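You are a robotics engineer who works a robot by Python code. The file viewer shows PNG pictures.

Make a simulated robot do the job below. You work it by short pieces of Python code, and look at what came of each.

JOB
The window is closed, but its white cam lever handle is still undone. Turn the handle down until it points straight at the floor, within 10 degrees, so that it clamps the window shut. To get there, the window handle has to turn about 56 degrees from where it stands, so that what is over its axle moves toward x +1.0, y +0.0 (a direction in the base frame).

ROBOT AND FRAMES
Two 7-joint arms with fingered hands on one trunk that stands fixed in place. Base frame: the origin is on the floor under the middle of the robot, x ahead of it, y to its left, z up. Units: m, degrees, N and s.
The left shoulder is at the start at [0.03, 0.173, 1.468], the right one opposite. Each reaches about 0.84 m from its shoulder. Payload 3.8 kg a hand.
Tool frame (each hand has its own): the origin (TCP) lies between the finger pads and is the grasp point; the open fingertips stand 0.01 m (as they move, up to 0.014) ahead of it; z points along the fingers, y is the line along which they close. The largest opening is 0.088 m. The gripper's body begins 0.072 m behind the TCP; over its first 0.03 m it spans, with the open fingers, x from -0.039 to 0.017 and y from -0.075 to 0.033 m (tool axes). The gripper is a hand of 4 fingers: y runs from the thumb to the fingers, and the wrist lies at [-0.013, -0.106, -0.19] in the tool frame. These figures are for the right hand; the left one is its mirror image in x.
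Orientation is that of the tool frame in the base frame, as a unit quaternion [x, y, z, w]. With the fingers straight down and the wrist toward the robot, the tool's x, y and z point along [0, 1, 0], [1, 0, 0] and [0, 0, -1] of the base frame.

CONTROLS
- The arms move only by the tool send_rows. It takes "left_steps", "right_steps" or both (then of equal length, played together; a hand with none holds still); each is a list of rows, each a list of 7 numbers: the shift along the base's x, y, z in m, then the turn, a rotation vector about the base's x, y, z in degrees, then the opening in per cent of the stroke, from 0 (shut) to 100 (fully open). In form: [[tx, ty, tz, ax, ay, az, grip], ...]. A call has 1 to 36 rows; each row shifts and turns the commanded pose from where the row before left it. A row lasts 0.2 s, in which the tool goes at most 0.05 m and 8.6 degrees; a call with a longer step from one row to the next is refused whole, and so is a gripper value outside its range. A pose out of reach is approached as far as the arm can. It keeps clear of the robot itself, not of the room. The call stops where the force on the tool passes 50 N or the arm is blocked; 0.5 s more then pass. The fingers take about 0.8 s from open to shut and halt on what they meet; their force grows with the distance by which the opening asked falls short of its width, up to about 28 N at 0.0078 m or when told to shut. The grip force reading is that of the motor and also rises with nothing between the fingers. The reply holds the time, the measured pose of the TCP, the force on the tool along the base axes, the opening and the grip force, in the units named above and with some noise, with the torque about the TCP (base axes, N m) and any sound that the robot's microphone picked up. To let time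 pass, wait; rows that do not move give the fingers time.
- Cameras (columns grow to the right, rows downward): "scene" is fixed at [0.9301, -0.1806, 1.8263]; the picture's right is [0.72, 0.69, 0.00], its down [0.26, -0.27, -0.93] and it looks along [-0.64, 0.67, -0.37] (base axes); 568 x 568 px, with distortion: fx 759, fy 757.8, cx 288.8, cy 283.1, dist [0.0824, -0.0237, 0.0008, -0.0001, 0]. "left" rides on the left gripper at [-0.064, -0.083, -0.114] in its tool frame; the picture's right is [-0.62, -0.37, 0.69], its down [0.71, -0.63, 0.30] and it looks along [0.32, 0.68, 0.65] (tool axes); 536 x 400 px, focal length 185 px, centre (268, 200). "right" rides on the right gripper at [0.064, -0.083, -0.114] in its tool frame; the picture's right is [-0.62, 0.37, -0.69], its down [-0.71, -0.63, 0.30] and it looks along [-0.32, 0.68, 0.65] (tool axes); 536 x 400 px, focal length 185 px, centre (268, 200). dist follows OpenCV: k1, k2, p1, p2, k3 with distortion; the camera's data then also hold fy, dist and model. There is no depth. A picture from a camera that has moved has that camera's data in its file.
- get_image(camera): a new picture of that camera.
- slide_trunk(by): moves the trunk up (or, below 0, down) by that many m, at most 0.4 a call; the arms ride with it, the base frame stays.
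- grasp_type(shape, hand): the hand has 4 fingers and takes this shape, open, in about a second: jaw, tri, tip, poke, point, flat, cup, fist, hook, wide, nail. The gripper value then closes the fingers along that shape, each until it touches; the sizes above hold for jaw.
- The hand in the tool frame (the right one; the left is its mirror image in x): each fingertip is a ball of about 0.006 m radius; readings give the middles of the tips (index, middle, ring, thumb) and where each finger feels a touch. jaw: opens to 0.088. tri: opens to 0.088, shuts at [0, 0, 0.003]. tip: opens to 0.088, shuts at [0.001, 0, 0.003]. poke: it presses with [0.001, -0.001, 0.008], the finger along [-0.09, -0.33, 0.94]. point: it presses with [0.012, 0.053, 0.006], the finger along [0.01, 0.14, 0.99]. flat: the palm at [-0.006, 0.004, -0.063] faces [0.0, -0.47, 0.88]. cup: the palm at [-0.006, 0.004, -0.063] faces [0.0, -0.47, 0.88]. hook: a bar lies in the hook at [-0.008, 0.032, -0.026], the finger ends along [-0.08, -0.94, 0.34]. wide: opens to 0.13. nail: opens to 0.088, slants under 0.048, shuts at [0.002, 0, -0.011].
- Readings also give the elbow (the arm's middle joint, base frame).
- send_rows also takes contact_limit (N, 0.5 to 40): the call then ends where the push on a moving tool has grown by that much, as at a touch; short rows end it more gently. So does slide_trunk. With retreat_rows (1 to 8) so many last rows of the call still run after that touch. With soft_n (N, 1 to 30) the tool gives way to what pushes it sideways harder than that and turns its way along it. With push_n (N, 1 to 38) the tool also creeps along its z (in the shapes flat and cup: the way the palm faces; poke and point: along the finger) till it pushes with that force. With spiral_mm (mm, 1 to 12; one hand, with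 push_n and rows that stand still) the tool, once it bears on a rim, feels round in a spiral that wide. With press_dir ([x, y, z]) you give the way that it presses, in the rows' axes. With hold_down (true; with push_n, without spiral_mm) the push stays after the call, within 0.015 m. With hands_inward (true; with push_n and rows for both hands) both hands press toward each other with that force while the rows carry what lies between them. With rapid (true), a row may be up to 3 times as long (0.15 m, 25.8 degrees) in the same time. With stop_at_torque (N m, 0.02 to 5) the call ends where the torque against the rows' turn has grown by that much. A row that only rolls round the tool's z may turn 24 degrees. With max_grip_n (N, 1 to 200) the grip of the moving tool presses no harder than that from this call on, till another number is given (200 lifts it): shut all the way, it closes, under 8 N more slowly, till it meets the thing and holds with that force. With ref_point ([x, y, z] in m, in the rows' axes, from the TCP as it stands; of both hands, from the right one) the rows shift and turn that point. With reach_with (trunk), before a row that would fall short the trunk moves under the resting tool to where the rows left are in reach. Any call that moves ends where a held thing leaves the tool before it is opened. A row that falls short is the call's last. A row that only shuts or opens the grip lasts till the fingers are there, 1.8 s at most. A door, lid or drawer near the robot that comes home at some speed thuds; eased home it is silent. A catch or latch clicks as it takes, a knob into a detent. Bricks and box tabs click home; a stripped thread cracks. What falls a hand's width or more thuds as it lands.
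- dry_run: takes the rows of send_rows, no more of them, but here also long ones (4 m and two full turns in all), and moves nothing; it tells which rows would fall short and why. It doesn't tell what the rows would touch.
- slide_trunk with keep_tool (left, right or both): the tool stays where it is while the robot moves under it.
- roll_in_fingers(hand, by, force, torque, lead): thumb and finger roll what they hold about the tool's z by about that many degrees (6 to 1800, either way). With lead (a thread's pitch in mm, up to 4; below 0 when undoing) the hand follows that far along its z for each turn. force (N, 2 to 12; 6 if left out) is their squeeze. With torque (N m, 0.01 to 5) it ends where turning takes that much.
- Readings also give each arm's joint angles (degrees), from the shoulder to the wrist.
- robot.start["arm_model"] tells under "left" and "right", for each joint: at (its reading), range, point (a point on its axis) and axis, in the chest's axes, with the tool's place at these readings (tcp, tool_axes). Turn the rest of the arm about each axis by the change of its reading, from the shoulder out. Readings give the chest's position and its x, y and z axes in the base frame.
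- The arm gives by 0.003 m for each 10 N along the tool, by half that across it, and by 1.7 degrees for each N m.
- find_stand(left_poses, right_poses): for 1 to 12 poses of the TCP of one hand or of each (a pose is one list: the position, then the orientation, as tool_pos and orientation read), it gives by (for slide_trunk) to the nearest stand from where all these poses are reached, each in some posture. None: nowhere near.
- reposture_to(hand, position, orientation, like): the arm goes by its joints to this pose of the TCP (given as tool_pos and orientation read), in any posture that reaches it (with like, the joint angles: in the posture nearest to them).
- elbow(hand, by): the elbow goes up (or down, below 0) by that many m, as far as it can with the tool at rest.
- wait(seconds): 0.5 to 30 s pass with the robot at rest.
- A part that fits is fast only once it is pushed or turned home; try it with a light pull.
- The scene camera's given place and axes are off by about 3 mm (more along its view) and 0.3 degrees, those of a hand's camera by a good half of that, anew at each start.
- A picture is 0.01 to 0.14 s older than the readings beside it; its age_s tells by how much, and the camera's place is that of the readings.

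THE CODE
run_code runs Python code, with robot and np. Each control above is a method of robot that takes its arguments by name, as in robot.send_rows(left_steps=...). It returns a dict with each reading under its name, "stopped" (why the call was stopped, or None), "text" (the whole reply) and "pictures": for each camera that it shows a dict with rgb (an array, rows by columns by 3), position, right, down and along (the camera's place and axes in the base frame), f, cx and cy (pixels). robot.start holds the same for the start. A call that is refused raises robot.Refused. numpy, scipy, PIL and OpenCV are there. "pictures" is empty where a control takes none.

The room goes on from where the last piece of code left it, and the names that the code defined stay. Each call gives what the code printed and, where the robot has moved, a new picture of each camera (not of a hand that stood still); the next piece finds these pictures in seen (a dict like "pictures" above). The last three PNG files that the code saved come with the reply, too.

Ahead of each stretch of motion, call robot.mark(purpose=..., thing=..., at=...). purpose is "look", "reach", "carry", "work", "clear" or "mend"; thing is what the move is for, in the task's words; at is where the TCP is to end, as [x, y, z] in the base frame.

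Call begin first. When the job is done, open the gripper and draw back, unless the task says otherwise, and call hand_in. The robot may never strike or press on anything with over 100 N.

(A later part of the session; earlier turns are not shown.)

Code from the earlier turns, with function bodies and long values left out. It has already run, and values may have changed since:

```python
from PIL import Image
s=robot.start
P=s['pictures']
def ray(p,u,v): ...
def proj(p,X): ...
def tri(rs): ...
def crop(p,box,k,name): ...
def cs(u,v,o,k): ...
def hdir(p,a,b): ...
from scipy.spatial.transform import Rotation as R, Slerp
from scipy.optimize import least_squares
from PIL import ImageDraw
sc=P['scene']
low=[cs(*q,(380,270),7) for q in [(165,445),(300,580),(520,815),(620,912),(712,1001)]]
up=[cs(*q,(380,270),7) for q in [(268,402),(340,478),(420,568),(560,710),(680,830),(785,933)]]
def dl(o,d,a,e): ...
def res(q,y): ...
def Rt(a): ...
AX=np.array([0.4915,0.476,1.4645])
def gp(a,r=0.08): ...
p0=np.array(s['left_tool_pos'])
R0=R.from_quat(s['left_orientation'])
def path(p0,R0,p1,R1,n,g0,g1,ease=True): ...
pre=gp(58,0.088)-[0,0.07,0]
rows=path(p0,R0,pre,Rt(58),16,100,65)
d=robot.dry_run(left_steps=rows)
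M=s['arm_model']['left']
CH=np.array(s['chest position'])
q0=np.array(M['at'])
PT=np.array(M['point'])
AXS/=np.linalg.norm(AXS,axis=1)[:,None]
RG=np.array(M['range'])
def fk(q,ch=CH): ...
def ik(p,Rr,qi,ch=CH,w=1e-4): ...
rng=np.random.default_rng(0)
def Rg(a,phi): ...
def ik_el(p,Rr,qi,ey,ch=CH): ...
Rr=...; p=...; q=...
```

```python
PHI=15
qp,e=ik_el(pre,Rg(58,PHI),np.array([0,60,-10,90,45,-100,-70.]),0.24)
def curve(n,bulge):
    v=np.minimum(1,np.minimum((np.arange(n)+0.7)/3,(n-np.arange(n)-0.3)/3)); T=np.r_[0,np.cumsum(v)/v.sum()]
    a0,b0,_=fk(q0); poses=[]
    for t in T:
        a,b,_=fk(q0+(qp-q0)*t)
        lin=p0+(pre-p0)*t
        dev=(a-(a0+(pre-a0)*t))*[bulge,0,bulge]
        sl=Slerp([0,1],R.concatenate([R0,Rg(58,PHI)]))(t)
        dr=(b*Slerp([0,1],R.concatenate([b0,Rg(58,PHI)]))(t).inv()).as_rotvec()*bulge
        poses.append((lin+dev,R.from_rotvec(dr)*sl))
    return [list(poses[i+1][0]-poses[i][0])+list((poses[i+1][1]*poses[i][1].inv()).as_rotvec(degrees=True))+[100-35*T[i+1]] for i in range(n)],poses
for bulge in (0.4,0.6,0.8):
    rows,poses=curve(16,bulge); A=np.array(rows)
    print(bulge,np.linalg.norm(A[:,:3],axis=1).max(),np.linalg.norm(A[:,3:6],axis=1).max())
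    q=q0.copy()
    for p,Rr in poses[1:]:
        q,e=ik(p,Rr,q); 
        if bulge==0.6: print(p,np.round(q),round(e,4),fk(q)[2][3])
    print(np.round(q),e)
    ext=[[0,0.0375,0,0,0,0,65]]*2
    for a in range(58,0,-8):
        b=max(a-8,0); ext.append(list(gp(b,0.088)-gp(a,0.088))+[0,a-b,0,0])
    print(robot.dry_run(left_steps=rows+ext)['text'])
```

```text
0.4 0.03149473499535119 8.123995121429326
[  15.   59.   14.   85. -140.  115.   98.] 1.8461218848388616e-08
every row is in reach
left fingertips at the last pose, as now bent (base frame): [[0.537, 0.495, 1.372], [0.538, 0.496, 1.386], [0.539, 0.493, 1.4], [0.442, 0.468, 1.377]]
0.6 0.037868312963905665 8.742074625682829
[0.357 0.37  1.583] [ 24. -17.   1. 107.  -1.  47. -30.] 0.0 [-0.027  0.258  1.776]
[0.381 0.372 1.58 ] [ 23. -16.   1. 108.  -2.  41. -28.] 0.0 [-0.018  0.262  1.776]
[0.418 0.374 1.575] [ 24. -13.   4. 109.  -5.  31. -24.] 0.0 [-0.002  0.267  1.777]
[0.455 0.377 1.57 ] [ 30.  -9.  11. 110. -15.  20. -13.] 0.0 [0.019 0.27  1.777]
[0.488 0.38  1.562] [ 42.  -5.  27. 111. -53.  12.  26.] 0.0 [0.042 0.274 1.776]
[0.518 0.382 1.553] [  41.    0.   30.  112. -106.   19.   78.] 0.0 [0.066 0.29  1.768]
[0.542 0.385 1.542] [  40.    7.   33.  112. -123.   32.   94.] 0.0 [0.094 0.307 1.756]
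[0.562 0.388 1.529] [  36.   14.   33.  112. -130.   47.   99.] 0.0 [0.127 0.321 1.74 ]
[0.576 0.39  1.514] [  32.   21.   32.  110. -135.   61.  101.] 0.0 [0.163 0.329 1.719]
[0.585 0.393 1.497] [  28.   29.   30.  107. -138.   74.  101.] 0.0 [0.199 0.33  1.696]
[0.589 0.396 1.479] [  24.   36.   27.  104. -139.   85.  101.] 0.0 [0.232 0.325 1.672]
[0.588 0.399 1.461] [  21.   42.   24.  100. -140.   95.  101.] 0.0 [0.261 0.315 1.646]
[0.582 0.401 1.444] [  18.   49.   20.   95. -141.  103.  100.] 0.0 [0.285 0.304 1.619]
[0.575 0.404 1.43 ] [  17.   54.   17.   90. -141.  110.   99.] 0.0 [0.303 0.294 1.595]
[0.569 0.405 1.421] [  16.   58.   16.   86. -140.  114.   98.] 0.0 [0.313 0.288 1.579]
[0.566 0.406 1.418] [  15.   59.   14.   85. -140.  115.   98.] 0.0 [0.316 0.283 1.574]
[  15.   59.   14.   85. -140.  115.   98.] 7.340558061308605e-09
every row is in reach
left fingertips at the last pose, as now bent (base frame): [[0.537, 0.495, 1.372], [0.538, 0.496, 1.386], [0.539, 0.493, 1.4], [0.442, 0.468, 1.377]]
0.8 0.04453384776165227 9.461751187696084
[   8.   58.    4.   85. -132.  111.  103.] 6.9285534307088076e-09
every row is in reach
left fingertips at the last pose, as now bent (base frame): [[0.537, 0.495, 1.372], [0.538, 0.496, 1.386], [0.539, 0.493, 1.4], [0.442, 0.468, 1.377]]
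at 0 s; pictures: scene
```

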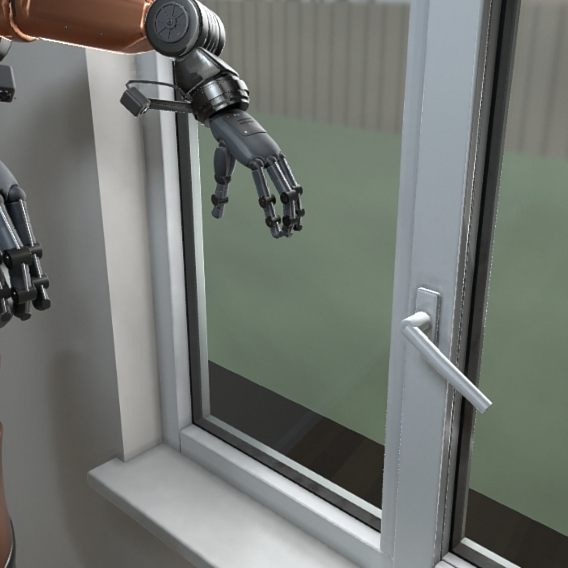

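```python
def qt(t,dl_): return q0+(qp-q0)*t+4*t*(1-t)*dl_
def cost(dl_):
    out=list(0.0004*dl_)
    for t in np.linspace(0.1,0.9,9):
        a,b,_=fk(qt(t,dl_)); lin=p0+(pre-p0)*t
        out+= [0.15*(a[0]-lin[0]),1.0*(a[1]-lin[1]),0.15*(a[2]-lin[2])]
    return out
dl_=least_squares(cost,np.zeros(7),x_scale=10).x; print(dl_)
n=18
v=np.minimum(1,np.minimum((np.arange(n)+0.7)/3,(n-np.arange(n)-0.3)/3)); T=np.r_[0,np.cumsum(v)/v.sum()]
a0,b0,_=fk(q0)
poses=[]
for t in T:
    a,b,_=fk(qt(t,dl_)); poses.append((a+(p0-a0)*(1-t),R.from_rotvec((R0*b0.inv()).as_rotvec()*(1-t))*b))
rows=[list(poses[i+1][0]-poses[i][0])+list((poses[i+1][1]*poses[i][1].inv()).as_rotvec(degrees=True))+[100-35*T[i+1]] for i in range(n)]
A=np.array(rows);print(np.linalg.norm(A[:,:3],axis=1).max(),np.linalg.norm(A[:,3:6],axis=1).max())
q=q0.copy()
for p,Rr in poses[1:]:
    q,e=ik(p,Rr,q); print(p,np.round(q),round(e,4),fk(q)[2][3])
print(robot.dry_run(left_steps=rows+ext)['text'])
```

```text
[-15.3    -8.473 -17.314  37.583 -17.015 -35.753 -12.193]
0.04109248814554386 9.326445075452407
[0.357 0.372 1.575] [ 22. -17.  -1. 109.  -1.  45. -31.] 0.0 [-0.028  0.26   1.775]
[0.38  0.376 1.553] [ 21. -16.  -3. 113.  -0.  35. -35.] 0.0 [-0.021  0.266  1.775]
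[0.41  0.378 1.526] [ 17. -13.  -6. 119.   1.  18. -42.] 0.0 [-0.007  0.275  1.774]
[0.438 0.377 1.505] [ 11. -10. -11. 125.  -1.   2. -45.] 0.0 [0.009 0.287 1.771]
[0.458 0.376 1.493] [ 10.  -6. -11. 129.  -2. -14. -48.] 0.0 [0.03  0.29  1.771]
[0.474 0.376 1.487] [ 11.  -2.  -9. 132.   1. -28. -53.] 0.0 [0.053 0.293 1.769]
[0.486 0.379 1.488] [ 10.   2.  -9. 134.   4. -42. -58.] 0.0 [0.075 0.296 1.765]
[0.495 0.383 1.492] [  9.   6.  -9. 134.   7. -54. -63.] 0.0 [0.1   0.297 1.76 ]
[0.504 0.388 1.498] [  8.  11.  -9. 133.  10. -65. -66.] 0.0 [0.125 0.296 1.753]
[0.512 0.394 1.505] [  7.  16.  -9. 131.  13. -75. -70.] 0.0 [0.151 0.294 1.744]
[0.521 0.398 1.51 ] [  5.  21.  -9. 128.  17. -83. -72.] 0.0 [0.179 0.289 1.732]
[0.53  0.4   1.513] [  4.  27.  -9. 124.  21. -91. -74.] 0.0 [0.206 0.283 1.717]
[0.54  0.402 1.509] [  3.  33.  -8. 118.  26. -97. -76.] 0.0 [0.234 0.275 1.699]
[0.55  0.403 1.499] [   3.   39.   -7.  111.   32. -102.  -77.] 0.0 [0.261 0.267 1.676]
[0.558 0.403 1.478] [   4.   46.   -5.  102.   38. -106.  -77.] 0.0 [0.286 0.259 1.648]
[0.564 0.404 1.451] [   5.   52.   -2.   94.   45. -108.  -77.] 0.0 [0.306 0.254 1.619]
[0.566 0.405 1.428] [   6.   56.   -0.   88.   49. -109.  -76.] 0.0 [0.317 0.252 1.598]
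[0.566 0.406 1.418] [   7.   58.    1.   85.   51. -109.  -76.] 0.0 [0.321 0.252 1.589]
every row is in reach
left fingertips at the last pose, as now bent (base frame): [[0.538, 0.495, 1.372], [0.538, 0.497, 1.386], [0.539, 0.494, 1.4], [0.442, 0.469, 1.377]]
at 0 s; pictures: scene
```

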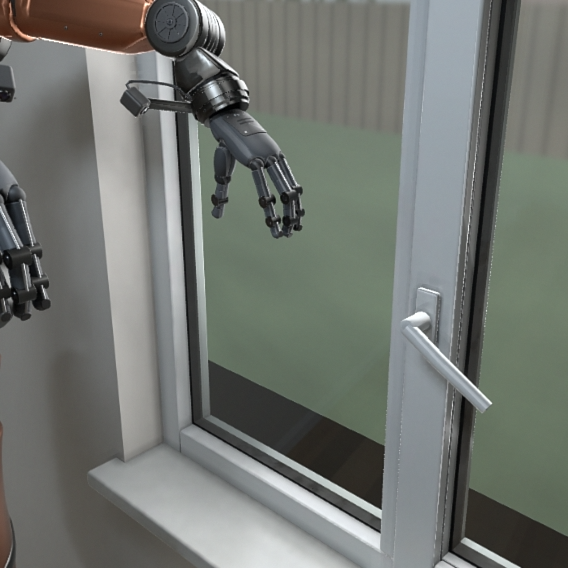

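```python
def qt(t,c): return q0+(qp-q0)*t+np.sin(np.pi*t)*c[:7]+np.sin(2*np.pi*t)*c[7:]
def cost(c):
    out=list(0.0004*c[:7])+list(0.0008*c[7:])
    for t in np.linspace(0.1,0.9,9):
        a,b,_=fk(qt(t,c)); lin=p0+(pre-p0)*t; lin[0]=p0[0]+(pre[0]-p0[0])*(1-(1-t)**2)
        out+= [0.3*(a[0]-lin[0]),1.0*(a[1]-lin[1]),0.6*(a[2]-lin[2])]
    return out
c=least_squares(cost,np.zeros(14),x_scale=10).x; print(c)
tt=np.linspace(0,1,201); F=[fk(qt(t,c)) for t in tt]
ds=[max(np.linalg.norm(F[i+1][0]-F[i][0])/0.05,(F[i+1][1]*F[i][1].inv()).magnitude()/np.radians(8.6)) for i in range(200)]
S=np.r_[0,np.cumsum(ds)]; print(S[-1])
n=int(np.ceil(S[-1]/0.9))+3
v=np.minimum(1,np.minimum((np.arange(n)+0.7)/3,(n-np.arange(n)-0.3)/3)); U=np.r_[0,np.cumsum(v)/v.sum()]
T=np.interp(U*S[-1],S,tt)
poses=[]
for t in T:
    a,b,_=fk(qt(t,c)); poses.append((a+(p0-a0)*(1-t),R.from_rotvec((R0*b0.inv()).as_rotvec()*(1-t))*b))
rows=[list(poses[i+1][0]-poses[i][0])+list((poses[i+1][1]*poses[i][1].inv()).as_rotvec(degrees=True))+[100-35*T[i+1]] for i in range(n)]
A=np.array(rows);print(n,np.linalg.norm(A[:,:3],axis=1).max(),np.linalg.norm(A[:,3:6],axis=1).max())
q=q0.copy()
for p,Rr in poses[1:]:
    q,e=ik(p,Rr,q); print(p,Rr.as_matrix()[:,2],np.round(q),round(e,4),fk(q)[2][3])
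print(robot.dry_run(left_steps=rows+ext)['text'])
```

```text
[ -3.06  -14.532  -1.097  27.35    7.546  -8.319  -2.329   3.117  -1.725  -1.714  -1.637  -3.677   3.852   0.548]
12.881033616131223
18 0.03137021011623045 7.193059968595106
[0.355 0.37  1.581] [ 0.029  0.002 -1.   ] [ 24. -18.  -0. 108.   0.  47. -31.] 0.0 [-0.029  0.257  1.776]
[0.373 0.371 1.573] [ 0.099  0.011 -0.995] [ 23. -17.  -1. 110.   3.  40. -33.] 0.0 [-0.025  0.26   1.776]
[0.4   0.375 1.561] [ 0.205  0.033 -0.978] [ 21. -15.  -3. 114.   6.  29. -36.] 0.0 [-0.017  0.267  1.775]
[0.428 0.378 1.548] [ 0.311  0.072 -0.948] [ 18. -13.  -5. 117.  10.  15. -38.] 0.0 [-0.006  0.275  1.774]
[0.456 0.382 1.537] [ 0.395  0.129 -0.909] [ 17.  -9.  -5. 120.  11.   2. -38.] 0.0 [0.013 0.282 1.773]
[0.481 0.384 1.524] [ 0.45   0.208 -0.868] [ 19.  -5.  -0. 123.  21. -12. -46.] 0.0 [0.038 0.286 1.772]
[0.502 0.387 1.511] [ 0.469  0.304 -0.829] [ 19.   0.   2. 123.  29. -26. -51.] 0.0 [0.066 0.293 1.767]
[0.518 0.389 1.499] [ 0.455  0.407 -0.792] [ 16.   6.   3. 123.  35. -39. -56.] 0.0 [0.097 0.297 1.76 ]
[0.53  0.39  1.487] [ 0.419  0.51  -0.752] [ 13.  12.   3. 122.  39. -50. -59.] 0.0 [0.129 0.298 1.751]
[0.54  0.392 1.477] [ 0.367  0.607 -0.705] [ 10.  18.   3. 119.  43. -60. -62.] 0.0 [0.161 0.295 1.739]
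[0.547 0.394 1.468] [ 0.304  0.695 -0.651] [  8.  24.   2. 116.  46. -70. -64.] 0.0 [0.191 0.289 1.725]
[0.554 0.397 1.46 ] [ 0.235  0.774 -0.588] [  6.  30.   1. 112.  48. -78. -66.] 0.0 [0.219 0.28  1.709]
[0.56  0.399 1.453] [ 0.161  0.84  -0.518] [  4.  36.  -0. 107.  50. -85. -68.] 0.0 [0.246 0.271 1.69 ]
[0.564 0.402 1.445] [ 0.084  0.893 -0.442] [  3.  42.  -2. 102.  52. -91. -69.] 0.0 [0.271 0.26  1.668]
[0.567 0.405 1.436] [ 0.004  0.932 -0.361] [  2.  48.  -3.  96.  53. -97. -71.] 0.0 [0.292 0.25  1.643]
[0.568 0.407 1.427] [-0.07   0.955 -0.287] [   2.   53.   -5.   90.   55. -102.  -72.] 0.0 [0.309 0.241 1.619]
[0.567 0.406 1.421] [-0.117  0.964 -0.239] [   2.   57.   -6.   87.   55. -105.  -73.] 0.0 [0.319 0.235 1.602]
[0.566 0.406 1.418] [-0.137  0.966 -0.219] [   2.   58.   -6.   85.   56. -106.  -73.] 0.0 [0.323 0.233 1.595]
every row is in reach
left fingertips at the last pose, as now bent (base frame): [[0.537, 0.495, 1.372], [0.538, 0.497, 1.386], [0.539, 0.494, 1.4], [0.442, 0.469, 1.377]]
at 0 s; pictures: scene
```

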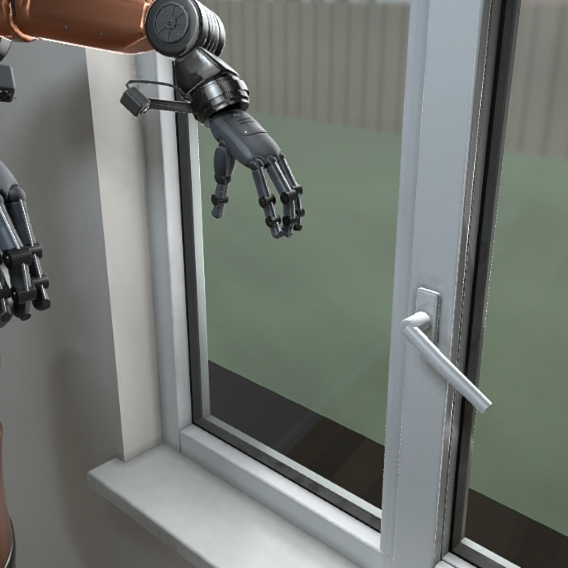

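```python
robot.mark(purpose='reach',thing='window handle',at=list(map(float,gp(58,0.088))))
r=robot.send_rows(left_steps=[[float(x) for x in w] for w in rows]); print(r['text'])
```

```text
time: 4.0
left_tool_pos: [0.5653, 0.4065, 1.4192]
left_orientation: [0.169, 0.763, 0.584, -0.219]
left_contact_force: [0.6, 0.6, -0.1]
left_ft_torque: [-0.03, -0.03, 0.01]
left_opening: 0.0573
left_finger_force: 0.1
left_shape: jaw
left_fingertips: [[-0.0048, 0.0347, 0.003], [0.0086, 0.0349, 0.0029], [0.0229, 0.0347, 0.0006], [0.0006, -0.0354, 0.0026]]
left_joint angles: [5.9, 57.7, 0.2, 85.2, 51.3, -108.9, -76.0]
left_elbow: [0.3204, 0.2486, 1.5916]
right_tool_pos: [0.4258, 0.0486, 1.6253]
right_orientation: [0.707, 0.707, 0.001, -0.001]
right_contact_force: [-0.2, -0.3, -0.9]
right_ft_torque: [-0.01, -0.02, 0.01]
right_opening: 0.0876
right_finger_force: 0.0
right_shape: jaw
right_fingertips: [[0.0051, 0.049, 0.0019], [-0.0092, 0.05, 0.0033], [-0.0235, 0.0495, -0.0004], [0.0002, -0.0494, 0.0004]]
right_joint angles: [-53.9, 17.9, -8.5, 86.9, -40.2, 65.7, 53.3]
right_elbow: [0.1108, -0.1765, 1.7799]
left joints allow a turn about the tool's z of: [90.0, -60.0]
trunk travel left (down, up): [-0.475, 0.115]
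chest position: [0.0007, -0.0009, 1.4675]
chest axes: [[1.0, 0.0, -0.0003], [0.0, 1.0, 0.0001], [0.0003, -0.0001, 1.0]]
at 4 s; pictures: scene, left
```

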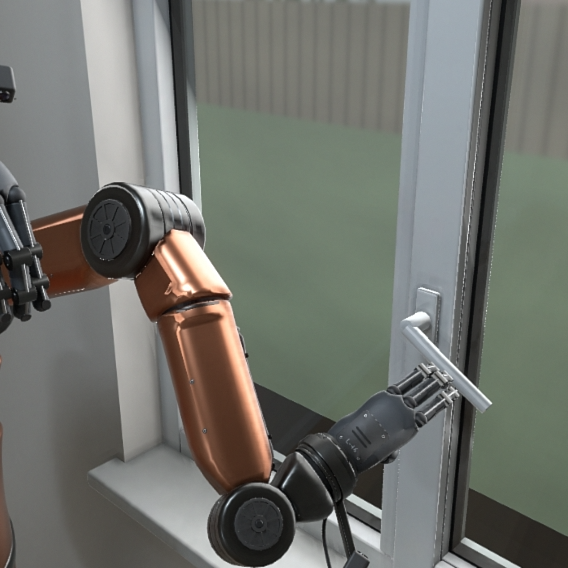

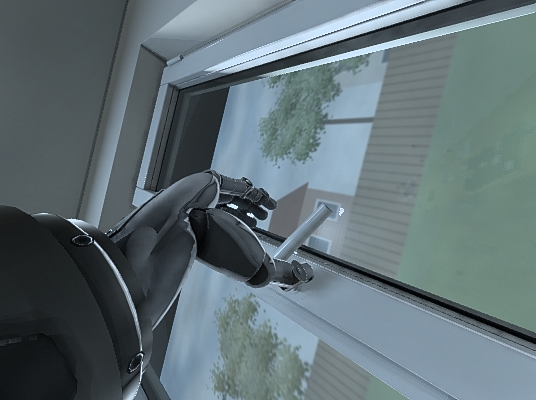

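```python
L1=seen['left']; S1=seen['scene']
print({k:v for k,v in L1.items() if k!='rgb'})
def overlay(p,box,k,name,pts):
    im=Image.fromarray(p['rgb']).crop(box).resize(((box[2]-box[0])*k,(box[3]-box[1])*k),Image.BICUBIC); d=ImageDraw.Draw(im)
    for u,v in proj(p,np.array(pts)):
        x,y=(u+0.5-box[0])*k,(v+0.5-box[1])*k; d.ellipse([x-3,y-3,x+3,y+3],fill='red')
    im.save(name)
overlay(L1,(240,185,360,305),9,'a.png',[gp(60,x) for x in (0,0.03,0.06,0.09,0.121)]+[AX+[0,0.03,0]])
crop(L1,(240,185,360,305),9,'b.png')
```

```text
{'position': array([0.593, 0.274, 1.342]), 'right': array([ 0.241,  0.571, -0.785]), 'down': array([-0.97 ,  0.131, -0.203]), 'along': array([-0.013,  0.811,  0.585]), 'f': 185.0, 'cx': 268.0, 'cy': 200.0, 'age_s': 0.044}
at 4 s; pictures: a.png, b.png
```

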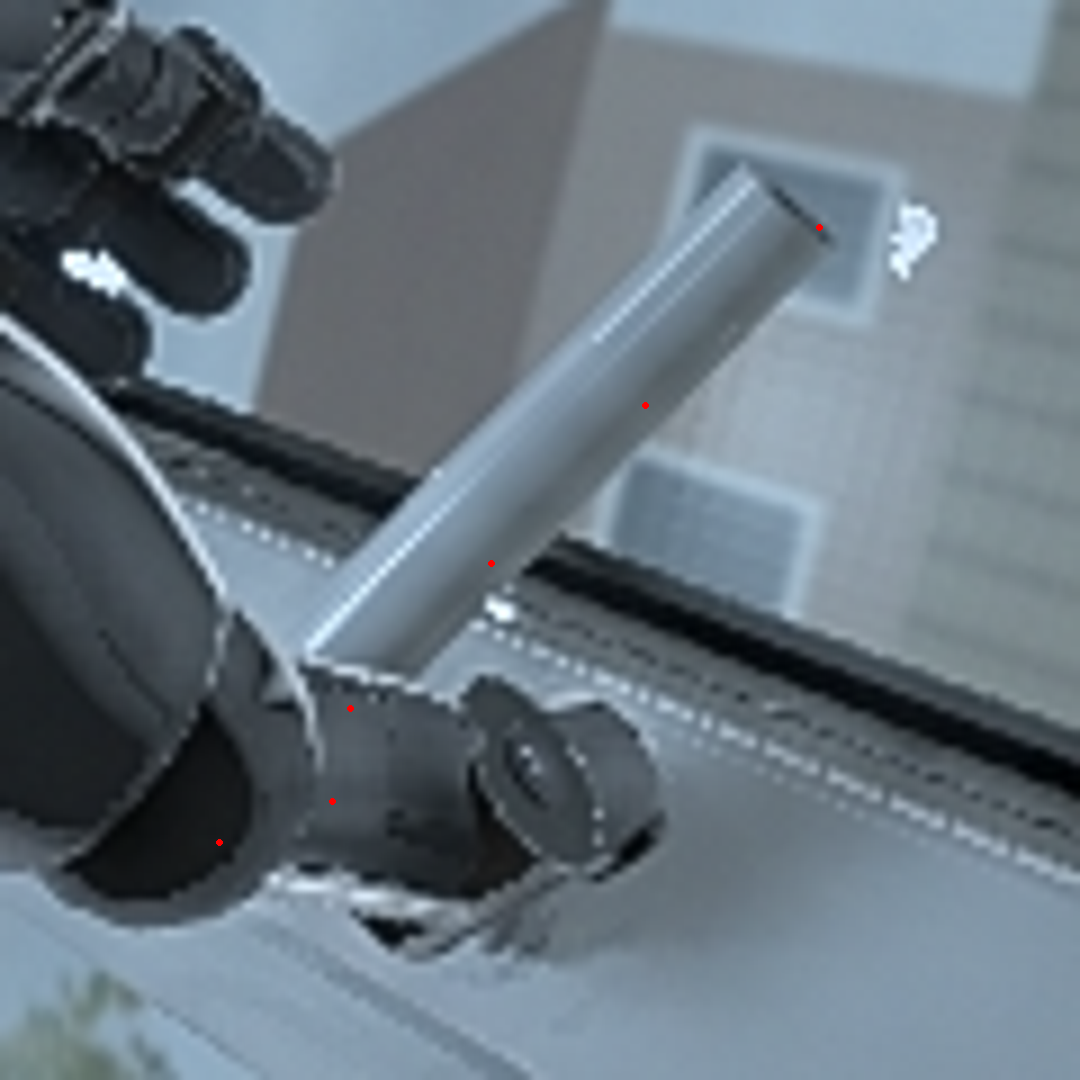

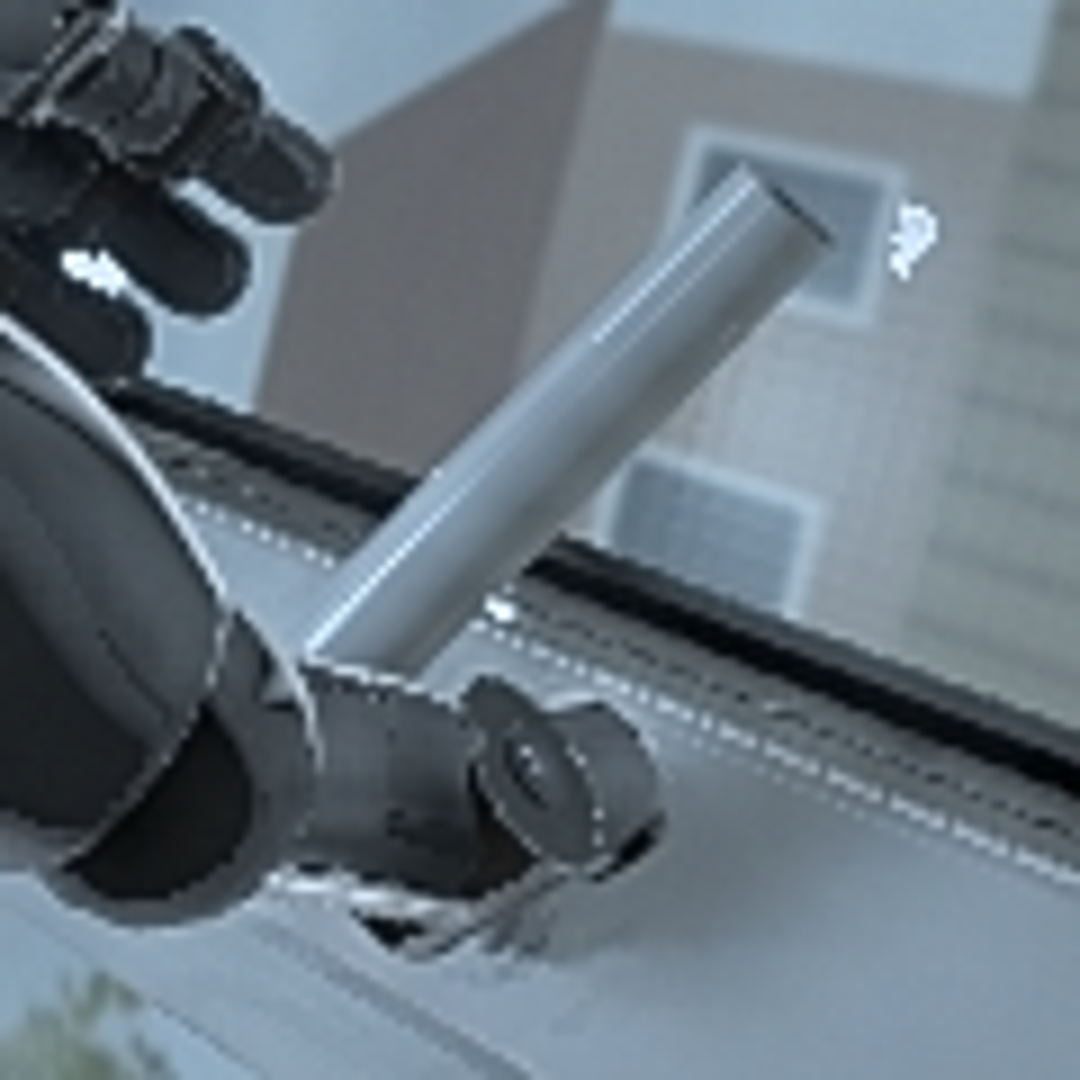

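```python
np.set_printoptions(precision=4)
o1=(240,185)
tipL=cs(790,203,o1,9); tipS=cs(750,968,(380,270),7)
print('tip',tri([ray(L1,*tipL),ray(sc,*tipS)]))
eL=[cs(*q,o1,9) for q in [(745,165),(590,325),(437,470),(305,640),(833,242),(700,385),(560,535),(425,668)]]
def res(q):
    x0,y0,z0,a,b,r1,r2,Ln=q; e=np.array([np.sin(a)*np.cos(b),np.sin(b),-np.cos(a)*np.cos(b)]); A=np.array([x0,y0,z0])
    out=[abs(dl(*ray(sc,*p),A,e))-r1 for p in low+up]+[abs(dl(*ray(L1,*p),A,e))-r2 for p in eL]
    for p in [(165,350),(215,322),(265,295)]:
        out.append(abs(dl(*ray(sc,*cs(*p,(380,270),7)),A,np.array([0,1.,0])))-0.0105)
    for cam,p in ((L1,tipL),(sc,tipS)):
        o,d=ray(cam,*p); out+=list(np.cross(A+e*Ln-o,d))
    return out
f=least_squares(res,[0.49,0.475,1.465,1.0,0,0.008,0.008,0.12]); print(f.x,np.degrees(f.x[3:5]),np.abs(f.fun).max())
# sash front edge (vertical line) : scene and left
def vplane(p,uv):
    o,d=ray(p,*uv); return o[:2],d[:2]/np.linalg.norm(d[:2])
def x2(a,b):
    t=np.linalg.solve(np.stack([a[1],-b[1]],1),b[0]-a[0]); return a[0]+a[1]*t[0]
for uvL in ((500,630),(1000,848),(250,528)):
    print('sash edge',x2(vplane(sc,cs(492,590,(380,270),7)),vplane(L1,cs(*uvL,o1,9))))
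print(x2(vplane(sc,cs(492,590,(380,270),7)),vplane(P['left'],cs(700,745,(220,150),8))))
```

```text
tip (array([0.5987, 0.4702, 1.4059]), [np.float64(0.0005895551710081646), np.float64(0.000589555171008277)])
[ 0.495   0.4702  1.4651  1.0517 -0.0047  0.0077  0.0072  0.1195] [60.2597 -0.2697] 0.0016105084427468826
sash edge [0.525  0.5139]
sash edge [0.5245 0.5148]
sash edge [0.5232 0.517 ]
[0.5268 0.5109]
at 4 s; pictures: none, as the robot has not moved
```

```python
AX=np.array([0.495,0.4702,1.4651]); A0=60.2; RAD=0.088
Rgr=Rg(A0,PHI); G=gp(A0,RAD)+0.004*Rgr.as_matrix()[:,2]
pc,Rc=poses[-1]
rv=(Rgr*Rc.inv()).as_rotvec(degrees=True); dp=G-pc
w=[0.15,0.28,0.28,0.19,0.10]; wl=[0.35,0.35,0.3,0,0]
rows=[[dp[0]*wl[i],dp[1]*w[i],dp[2]*wl[i]]+list(rv*wl[i])+[g] for i,g in enumerate([65,62,58,54,50])]
rows.append([0,0,0,0,0,0,0])
print(G,np.array(rows))
robot.mark(purpose='reach',thing='window handle',at=list(map(float,G)))
r=robot.send_rows(left_steps=[[float(x) for x in w_] for w_ in rows]); print(r['text'])
```

```text
[0.5708 0.4741 1.4205] [[ 0.0017  0.0102  0.0009  0.     -0.77   -0.     65.    ]
 [ 0.0017  0.0191  0.0009  0.     -0.77   -0.     62.    ]
 [ 0.0014  0.0191  0.0008  0.     -0.66   -0.     58.    ]
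 [ 0.      0.0129  0.      0.     -0.     -0.     54.    ]
 [ 0.      0.0068  0.      0.     -0.     -0.     50.    ]
 [ 0.      0.      0.      0.      0.      0.      0.    ]]
time: 7.2
left_tool_pos: [0.5693, 0.4776, 1.4181]
left_orientation: [0.156, 0.766, 0.587, -0.208]
left_contact_force: [-1.6, 8.6, -0.5]
left_ft_torque: [-0.02, 0.0, -0.02]
left_opening: 0.0109
left_finger_force: 27.8
left_shape: jaw
left_fingertips: [[-0.0044, 0.0106, 0.0015], [0.0096, 0.0099, 0.0015], [0.0232, 0.0136, 0.0004], [-0.0008, -0.0055, 0.0013]]
left_touch: [[-0.0054, 0.0109, -0.0032], [0.0096, 0.0081, -0.0007], [0.0226, 0.01, -0.0031], [-0.0011, -0.0027, -0.0045]]
left_joint angles: [7.6, 57.3, -8.7, 81.0, 51.9, -99.4, -71.5]
left_elbow: [0.3161, 0.2642, 1.5874]
right_tool_pos: [0.4264, 0.05, 1.6262]
right_orientation: [0.707, 0.707, 0.0, 0.0]
right_contact_force: [-0.4, -0.2, 0.1]
right_ft_torque: [0.01, -0.01, 0.01]
right_opening: 0.0876
right_finger_force: 0.1
right_shape: jaw
right_fingertips: [[0.0051, 0.049, 0.0019], [-0.0092, 0.05, 0.0033], [-0.0235, 0.0495, -0.0004], [0.0002, -0.0494, 0.0004]]
right_joint angles: [-53.9, 17.9, -8.5, 86.9, -40.2, 65.7, 53.3]
right_elbow: [0.1108, -0.1765, 1.7799]
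left joints allow a turn about the tool's z of: [90.0, -50.0]
trunk travel left (down, up): [-0.475, 0.115]
chest position: [0.0006, 0.0006, 1.4675]
chest axes: [[1.0, 0.0006, -0.0003], [-0.0006, 1.0, -0.001], [0.0003, 0.001, 1.0]]
at 7 s; pictures: scene, left
```

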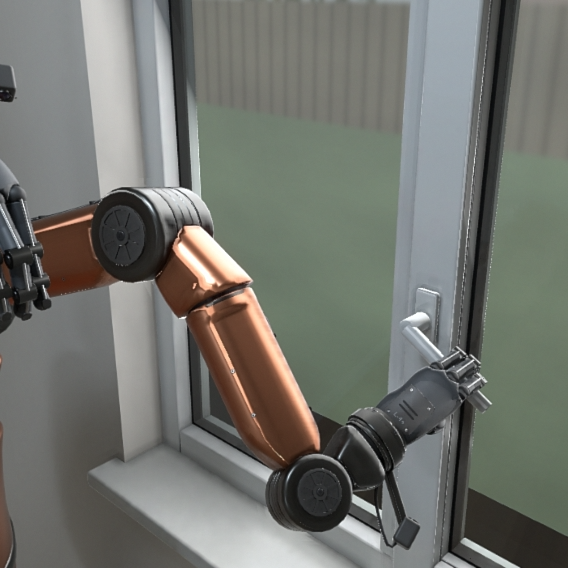

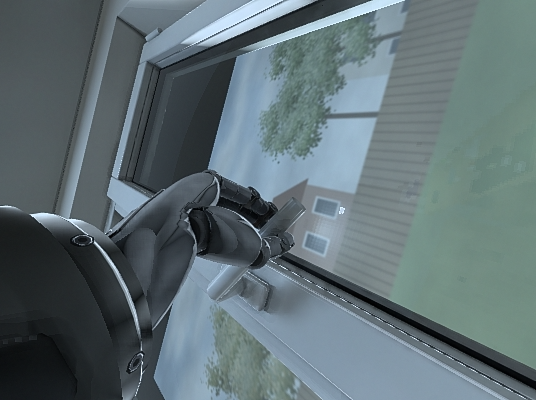

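```python
steps=np.array([2,4,5.5,6,6,6,6,6,5.5,4.5,3.5,2.5,1.5]); print(steps.sum())
rows=[[0,0.001 if i<3 else 0,0,0,float(a),0,0] for i,a in enumerate(steps)]
tcp=np.array(r['left_tool_pos']); ref=AX-G; ref[1]=0
end=AX+R.from_rotvec([0,steps.sum(),0],degrees=True).apply(G-AX)+[0,0.003,0]; print(end)
d=robot.dry_run(left_steps=rows,ref_point=list(map(float,ref))); print(d['text'])
if 'every row is in reach' in d['text']:
    robot.mark(purpose='work',thing='window handle',at=list(map(float,end)))
    r=robot.send_rows(left_steps=rows,ref_point=list(map(float,ref))); print(r['text'])
```

```text
59.0
[0.4958 0.4771 1.3771]
every row is in reach
left fingertips at the last pose, as now bent (base frame): [[0.505, 0.482, 1.374], [0.504, 0.481, 1.387], [0.508, 0.48, 1.401], [0.49, 0.476, 1.377]]
time: 10.2
left_tool_pos: [0.5051, 0.4837, 1.3837]
left_orientation: [0.415, 0.577, 0.44, -0.549]
left_contact_force: [25.1, 17.9, 16.6]
left_ft_torque: [-0.12, -0.59, 0.64]
left_opening: 0.0083
left_finger_force: 28.0
left_shape: jaw
left_fingertips: [[-0.004, 0.0175, 0.0032], [0.0079, 0.0074, 0.002], [0.0236, 0.0086, -0.001], [-0.0043, 0.0101, -0.0052]]
left_touch: [[-0.007, 0.0248, -0.0168], [0.0083, 0.0197, -0.0132], [0.023, 0.0125, -0.0095], [-0.0025, 0.0091, -0.012]]
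left_joint angles: [3.3, 46.3, -16.0, 104.2, 53.8, -82.7, -112.5]
left_elbow: [0.2853, 0.2659, 1.6439]
right_tool_pos: [0.4312, 0.0511, 1.6243]
right_orientation: [0.707, 0.707, -0.003, -0.001]
right_contact_force: [0.0, -0.3, -0.2]
right_ft_torque: [0.0, -0.03, 0.02]
right_opening: 0.0876
right_finger_force: 0.1
right_shape: jaw
right_fingertips: [[0.0051, 0.049, 0.0019], [-0.0092, 0.05, 0.0033], [-0.0235, 0.0495, -0.0004], [0.0002, -0.0494, 0.0004]]
right_joint angles: [-54.0, 17.9, -8.5, 86.9, -40.2, 65.7, 53.4]
right_elbow: [0.1126, -0.1773, 1.7824]
left joints allow a turn about the tool's z of: [40.0, -130.0]
trunk travel left (down, up): [-0.475, 0.115]
chest position: [0.0041, 0.0034, 1.4682]
chest axes: [[1.0, -0.0001, -0.0031], [0.0001, 1.0, -0.0021], [0.0031, 0.0021, 1.0]]
at 10 s; pictures: scene, right, left
```

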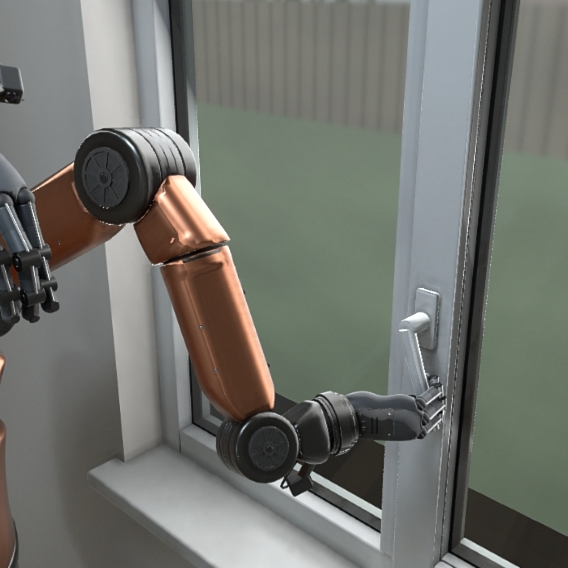

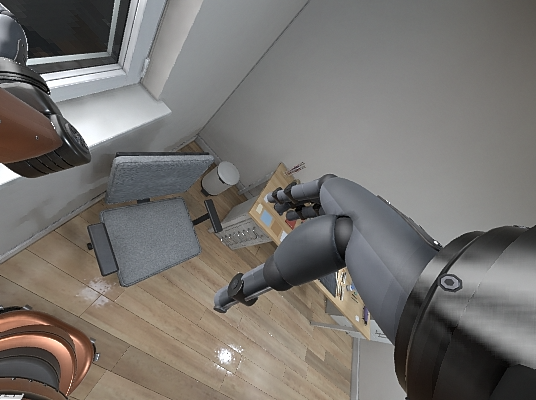

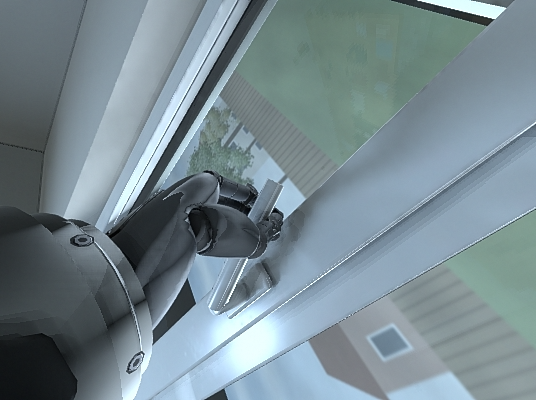

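```python
L2=seen['left']; S2=seen['scene']
def ov2(p,box,k,name,angs):
    im=Image.fromarray(p['rgb']).crop(box).resize(((box[2]-box[0])*k,(box[3]-box[1])*k),Image.BICUBIC); d=ImageDraw.Draw(im)
    for a in angs:
        uv=proj(p,np.array([gp(a,x) for x in (0,0.03,0.06,0.09,0.1195)]))
        xy=[((u+0.5-box[0])*k,(v+0.5-box[1])*k) for u,v in uv]
        for x,y in xy: d.ellipse([x-2,y-2,x+2,y+2],fill='red')
        d.text(xy[-1],' %d'%a,fill='yellow')
    im.save(name)
ov2(S2,(370,280,490,450),6,'a.png',[0,10,20,30])
ov2(L2,(190,160,330,330),6,'b.png',[0,10,20,30])
```

```text
at 10 s; pictures: a.png, b.png
```

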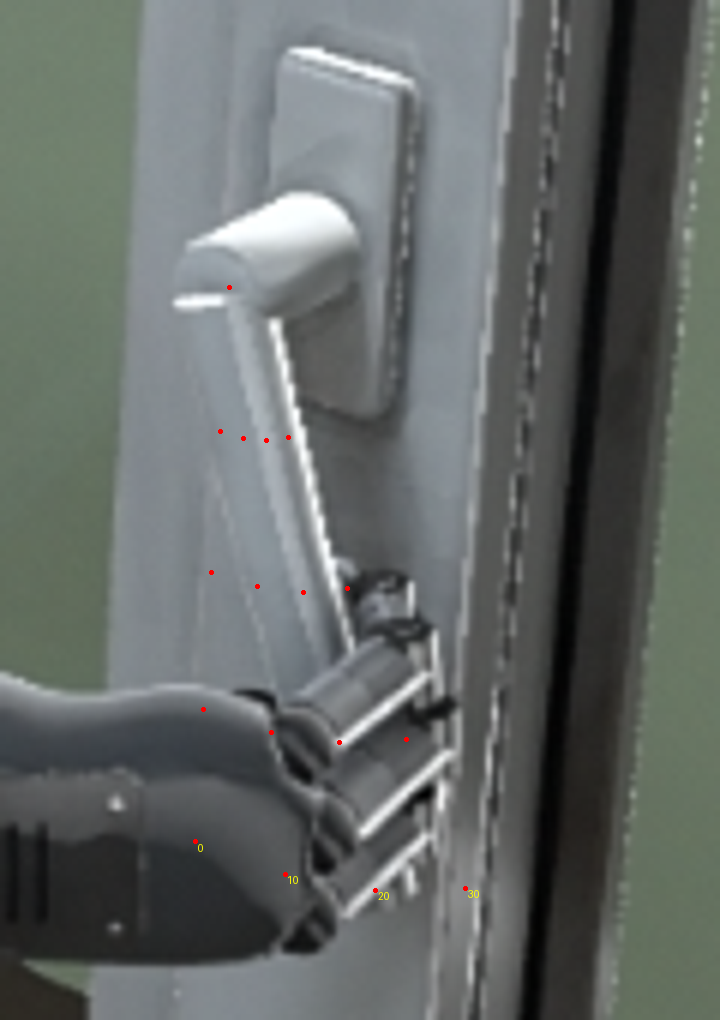

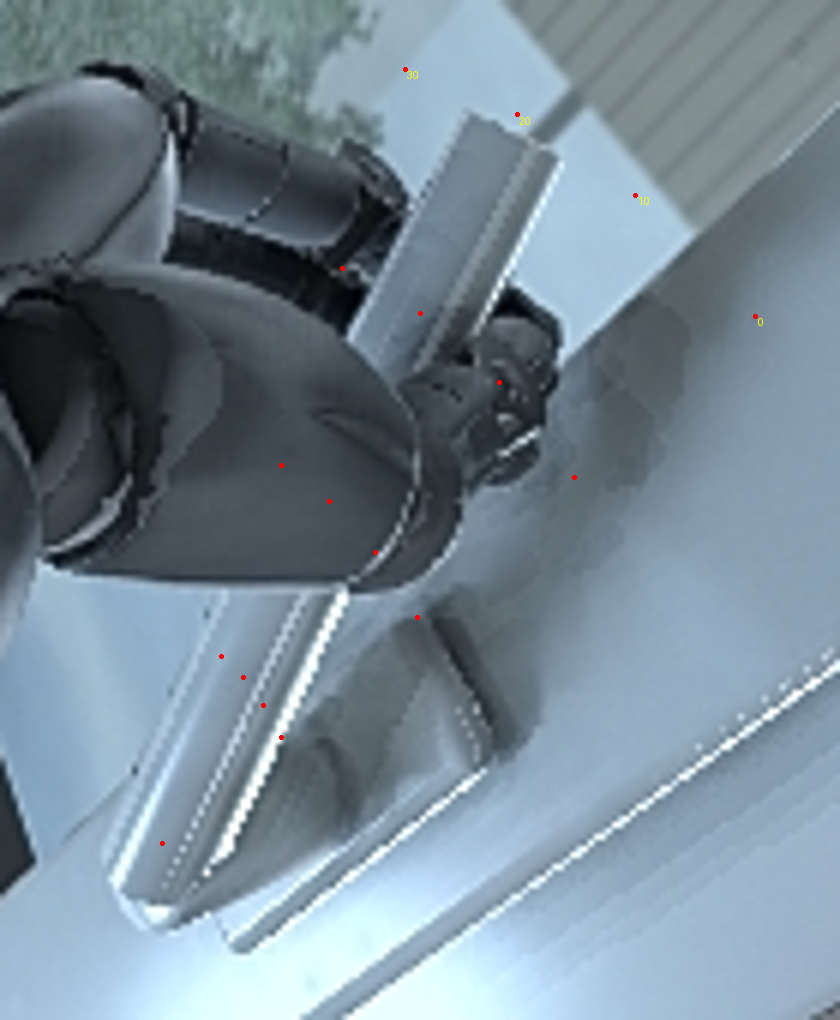

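```python
angs=[18,15.5,12,8.5,5,2,0]
rows=[]
for a,b in zip(angs[:-1],angs[1:]):
    dp=gp(b,0.09)-gp(a,0.09); fr=(a-b)/18
    rows.append([float(dp[0]),0.005*fr,float(dp[2]),0,5*fr,0,0])
end=np.array(r['left_tool_pos'])+np.array(rows)[:,:3].sum(0); print(end)
robot.mark(purpose='work',thing='window handle',at=list(map(float,end)))
r=robot.send_rows(left_steps=rows); print(r['text'])
```

```text
[0.4773 0.4887 1.3793]
time: 11.8
left_tool_pos: [0.479, 0.4882, 1.3778]
left_orientation: [-0.432, -0.555, -0.419, 0.574]
left_contact_force: [27.9, 15.8, 13.4]
left_ft_torque: [-0.08, -0.58, 0.72]
left_opening: 0.0081
left_finger_force: 27.9
left_shape: jaw
left_fingertips: [[-0.0093, 0.0161, 0.004], [0.0077, 0.0057, 0.0015], [0.023, 0.0099, -0.0008], [-0.0022, 0.0128, -0.0058]]
left_touch: [[-0.0111, 0.0246, -0.0197], [0.0083, 0.0206, -0.0175], [0.0241, 0.0198, -0.0177], [-0.0017, 0.0086, -0.0142]]
left_joint angles: [4.3, 44.0, -16.0, 109.8, 53.0, -83.0, -114.1]
left_elbow: [0.276, 0.2731, 1.6562]
right_tool_pos: [0.432, 0.0507, 1.6239]
right_orientation: [0.707, 0.707, -0.003, -0.001]
right_contact_force: [-0.6, 0.9, -0.5]
right_ft_torque: [0.02, -0.04, 0.02]
right_opening: 0.0876
right_finger_force: 0.0
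right_shape: jaw
right_fingertips: [[0.0051, 0.049, 0.0019], [-0.0092, 0.05, 0.0033], [-0.0235, 0.0495, -0.0004], [0.0002, -0.0494, 0.0004]]
right_joint angles: [-53.9, 17.9, -8.5, 87.0, -40.2, 65.6, 53.4]
right_elbow: [0.1126, -0.1773, 1.7824]
left joints allow a turn about the tool's z of: [40.0, -330.0]
trunk travel left (down, up): [-0.475, 0.115]
chest position: [0.0055, 0.0017, 1.4687]
chest axes: [[1.0, 0.0001, -0.0041], [-0.0001, 1.0, -0.0019], [0.0041, 0.0019, 1.0]]
at 12 s; pictures: scene, left
```

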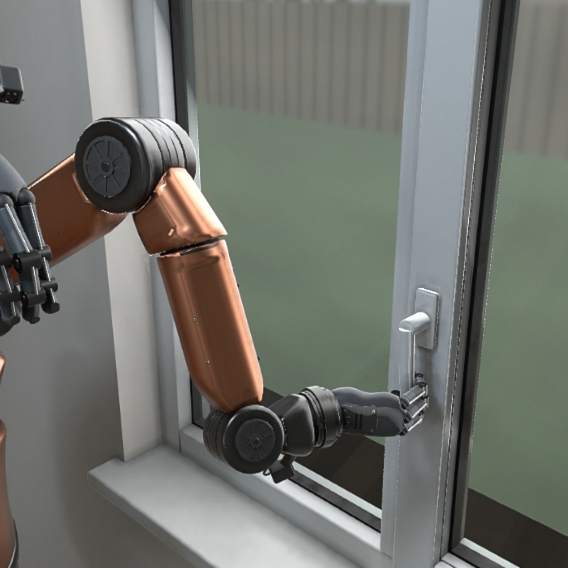

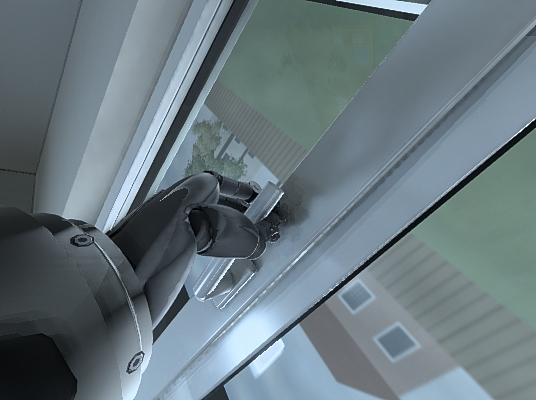

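```python
L3=seen['left']; S3=seen['scene']
ov2(S3,(370,280,490,450),6,'a.png',[-5,0,5,10])
ov2(L3,(180,160,320,330),6,'b.png',[-5,0,5,10])
```

```text
at 12 s; pictures: a.png, b.png
```

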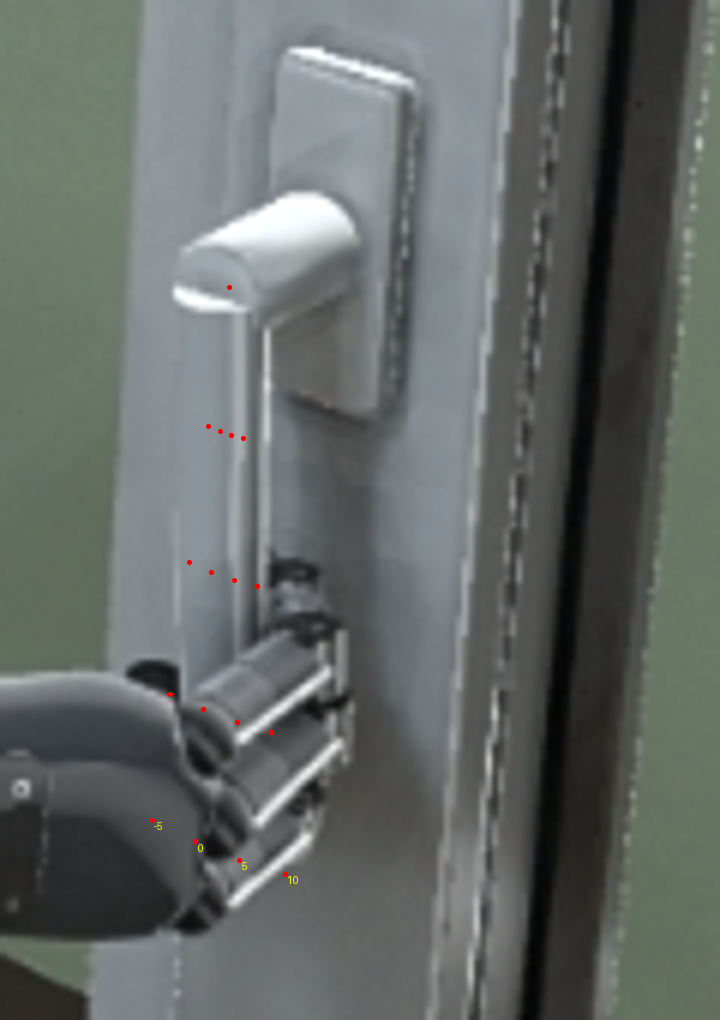

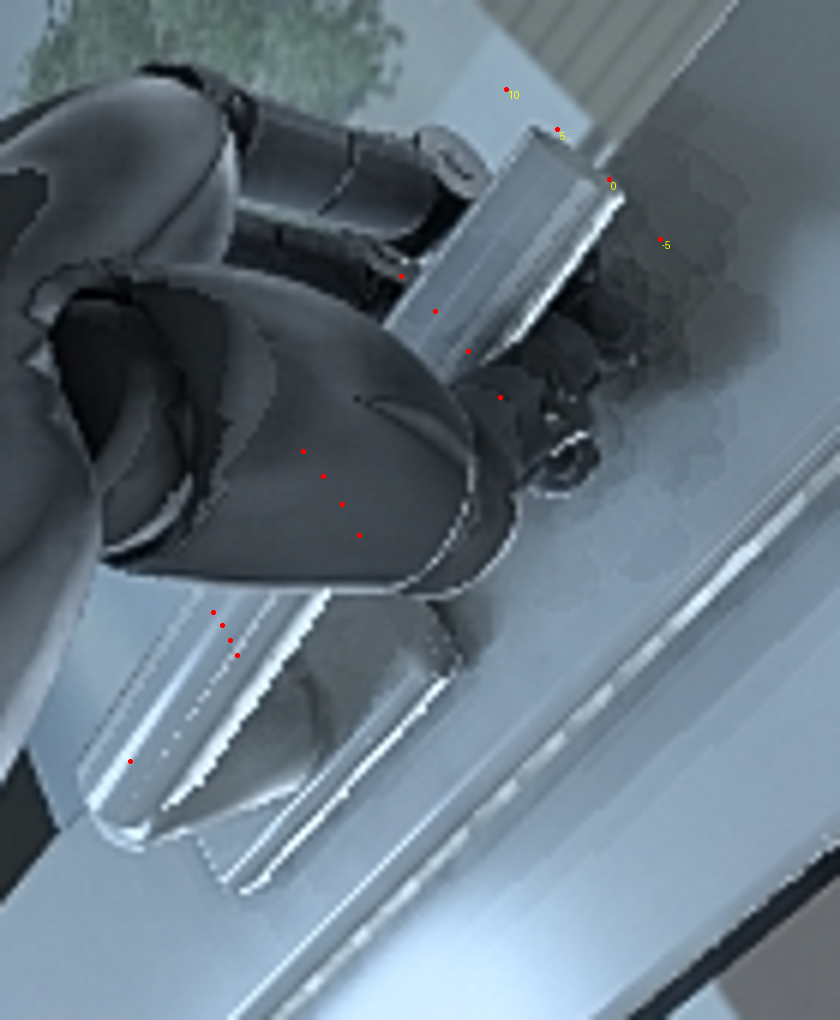

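```python
rows=[[0.006,0,0.001,0,0,0,20],[0.011,0,0.002,0,0,0,45],[0.009,-0.003,0.001,0,0,0,65],[0.003,-0.010,0,0,0,0,75],
      [0,-0.02,0,0,0,0,85],[0,-0.028,0,0,0,0,95],[0,-0.028,0,0,0,0,100],[0,-0.022,0,0,0,0,100],[0,-0.012,0,0,0,0,100]]
d=robot.dry_run(left_steps=rows); print(d['text'])
if 'every row is in reach' in d['text']:
    robot.mark(purpose='clear',thing='window handle',at=[0.497,0.359,1.377])
    r=robot.send_rows(left_steps=rows); print(r['text'])
```

```text
every row is in reach
left fingertips at the last pose, as now bent (base frame): [[0.51, 0.366, 1.367], [0.502, 0.361, 1.385], [0.508, 0.361, 1.4], [0.509, 0.356, 1.375]]
time: 14.1
left_tool_pos: [0.4946, 0.3575, 1.3767]
left_orientation: [-0.446, -0.542, -0.416, 0.578]
left_contact_force: [0.9, 0.1, 0.2]
left_ft_torque: [0.01, 0.01, -0.02]
left_opening: 0.088
left_finger_force: 0.1
left_shape: jaw
left_fingertips: [[-0.005, 0.0499, 0.0016], [0.0086, 0.0504, 0.0037], [0.0233, 0.0512, -0.0005], [0.0001, -0.0496, 0.0015]]
left_joint angles: [-6.6, 49.7, -8.6, 108.7, 66.1, -92.4, -119.0]
left_elbow: [0.2967, 0.2118, 1.649]
right_tool_pos: [0.4268, 0.0481, 1.6265]
right_orientation: [0.707, 0.707, 0.0, 0.0]
right_contact_force: [-0.9, 0.6, -0.3]
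right_ft_torque: [-0.02, 0.0, -0.02]
right_opening: 0.0876
right_finger_force: 0.0
right_shape: jaw
right_fingertips: [[0.0051, 0.049, 0.0019], [-0.0092, 0.05, 0.0033], [-0.0235, 0.0495, -0.0004], [0.0002, -0.0494, 0.0004]]
right_joint angles: [-53.9, 17.9, -8.5, 87.1, -40.2, 65.6, 53.5]
right_elbow: [0.1092, -0.1764, 1.7813]
left joints allow a turn about the tool's z of: [40.0, -130.0]
trunk travel left (down, up): [-0.475, 0.115]
chest position: [0.0001, -0.0, 1.469]
chest axes: [[1.0, 0.0, -0.0004], [0.0, 1.0, 0.0002], [0.0004, -0.0002, 1.0]]
at 14 s; pictures: scene, right, left
```

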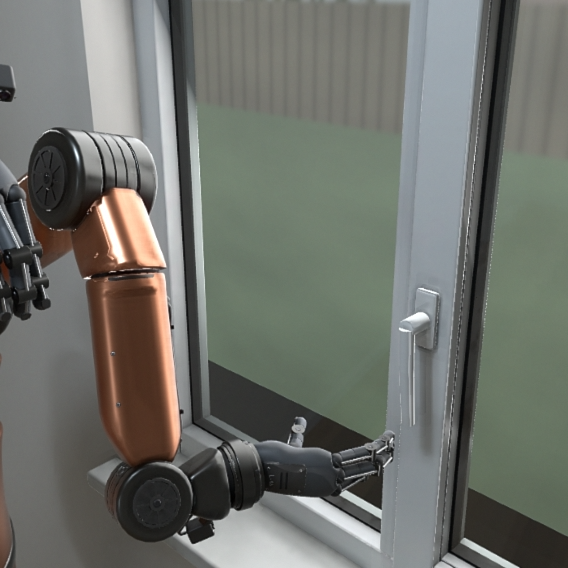

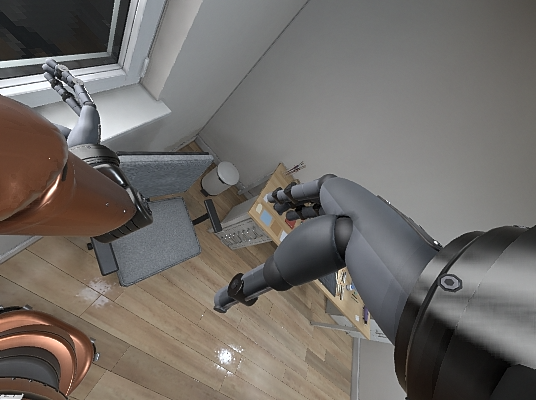

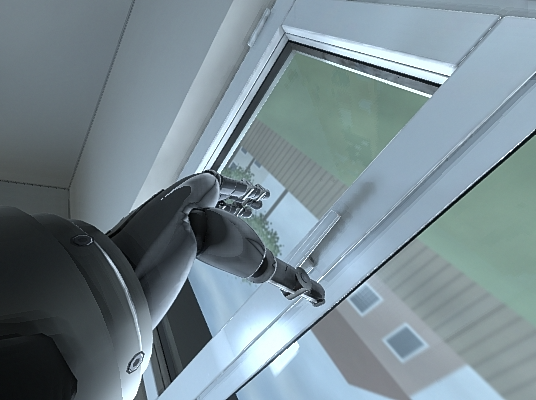

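```python
S4=robot.get_image(camera='scene')['pictures']['scene']; L4=seen['left']
ov2(S4,(370,280,490,450),6,'a.png',[-10,0,5,10])
ov2(L4,(270,180,370,310),8,'b.png',[-10,0,5,10])
```

```text
at 14 s; pictures: a.png, b.png
```

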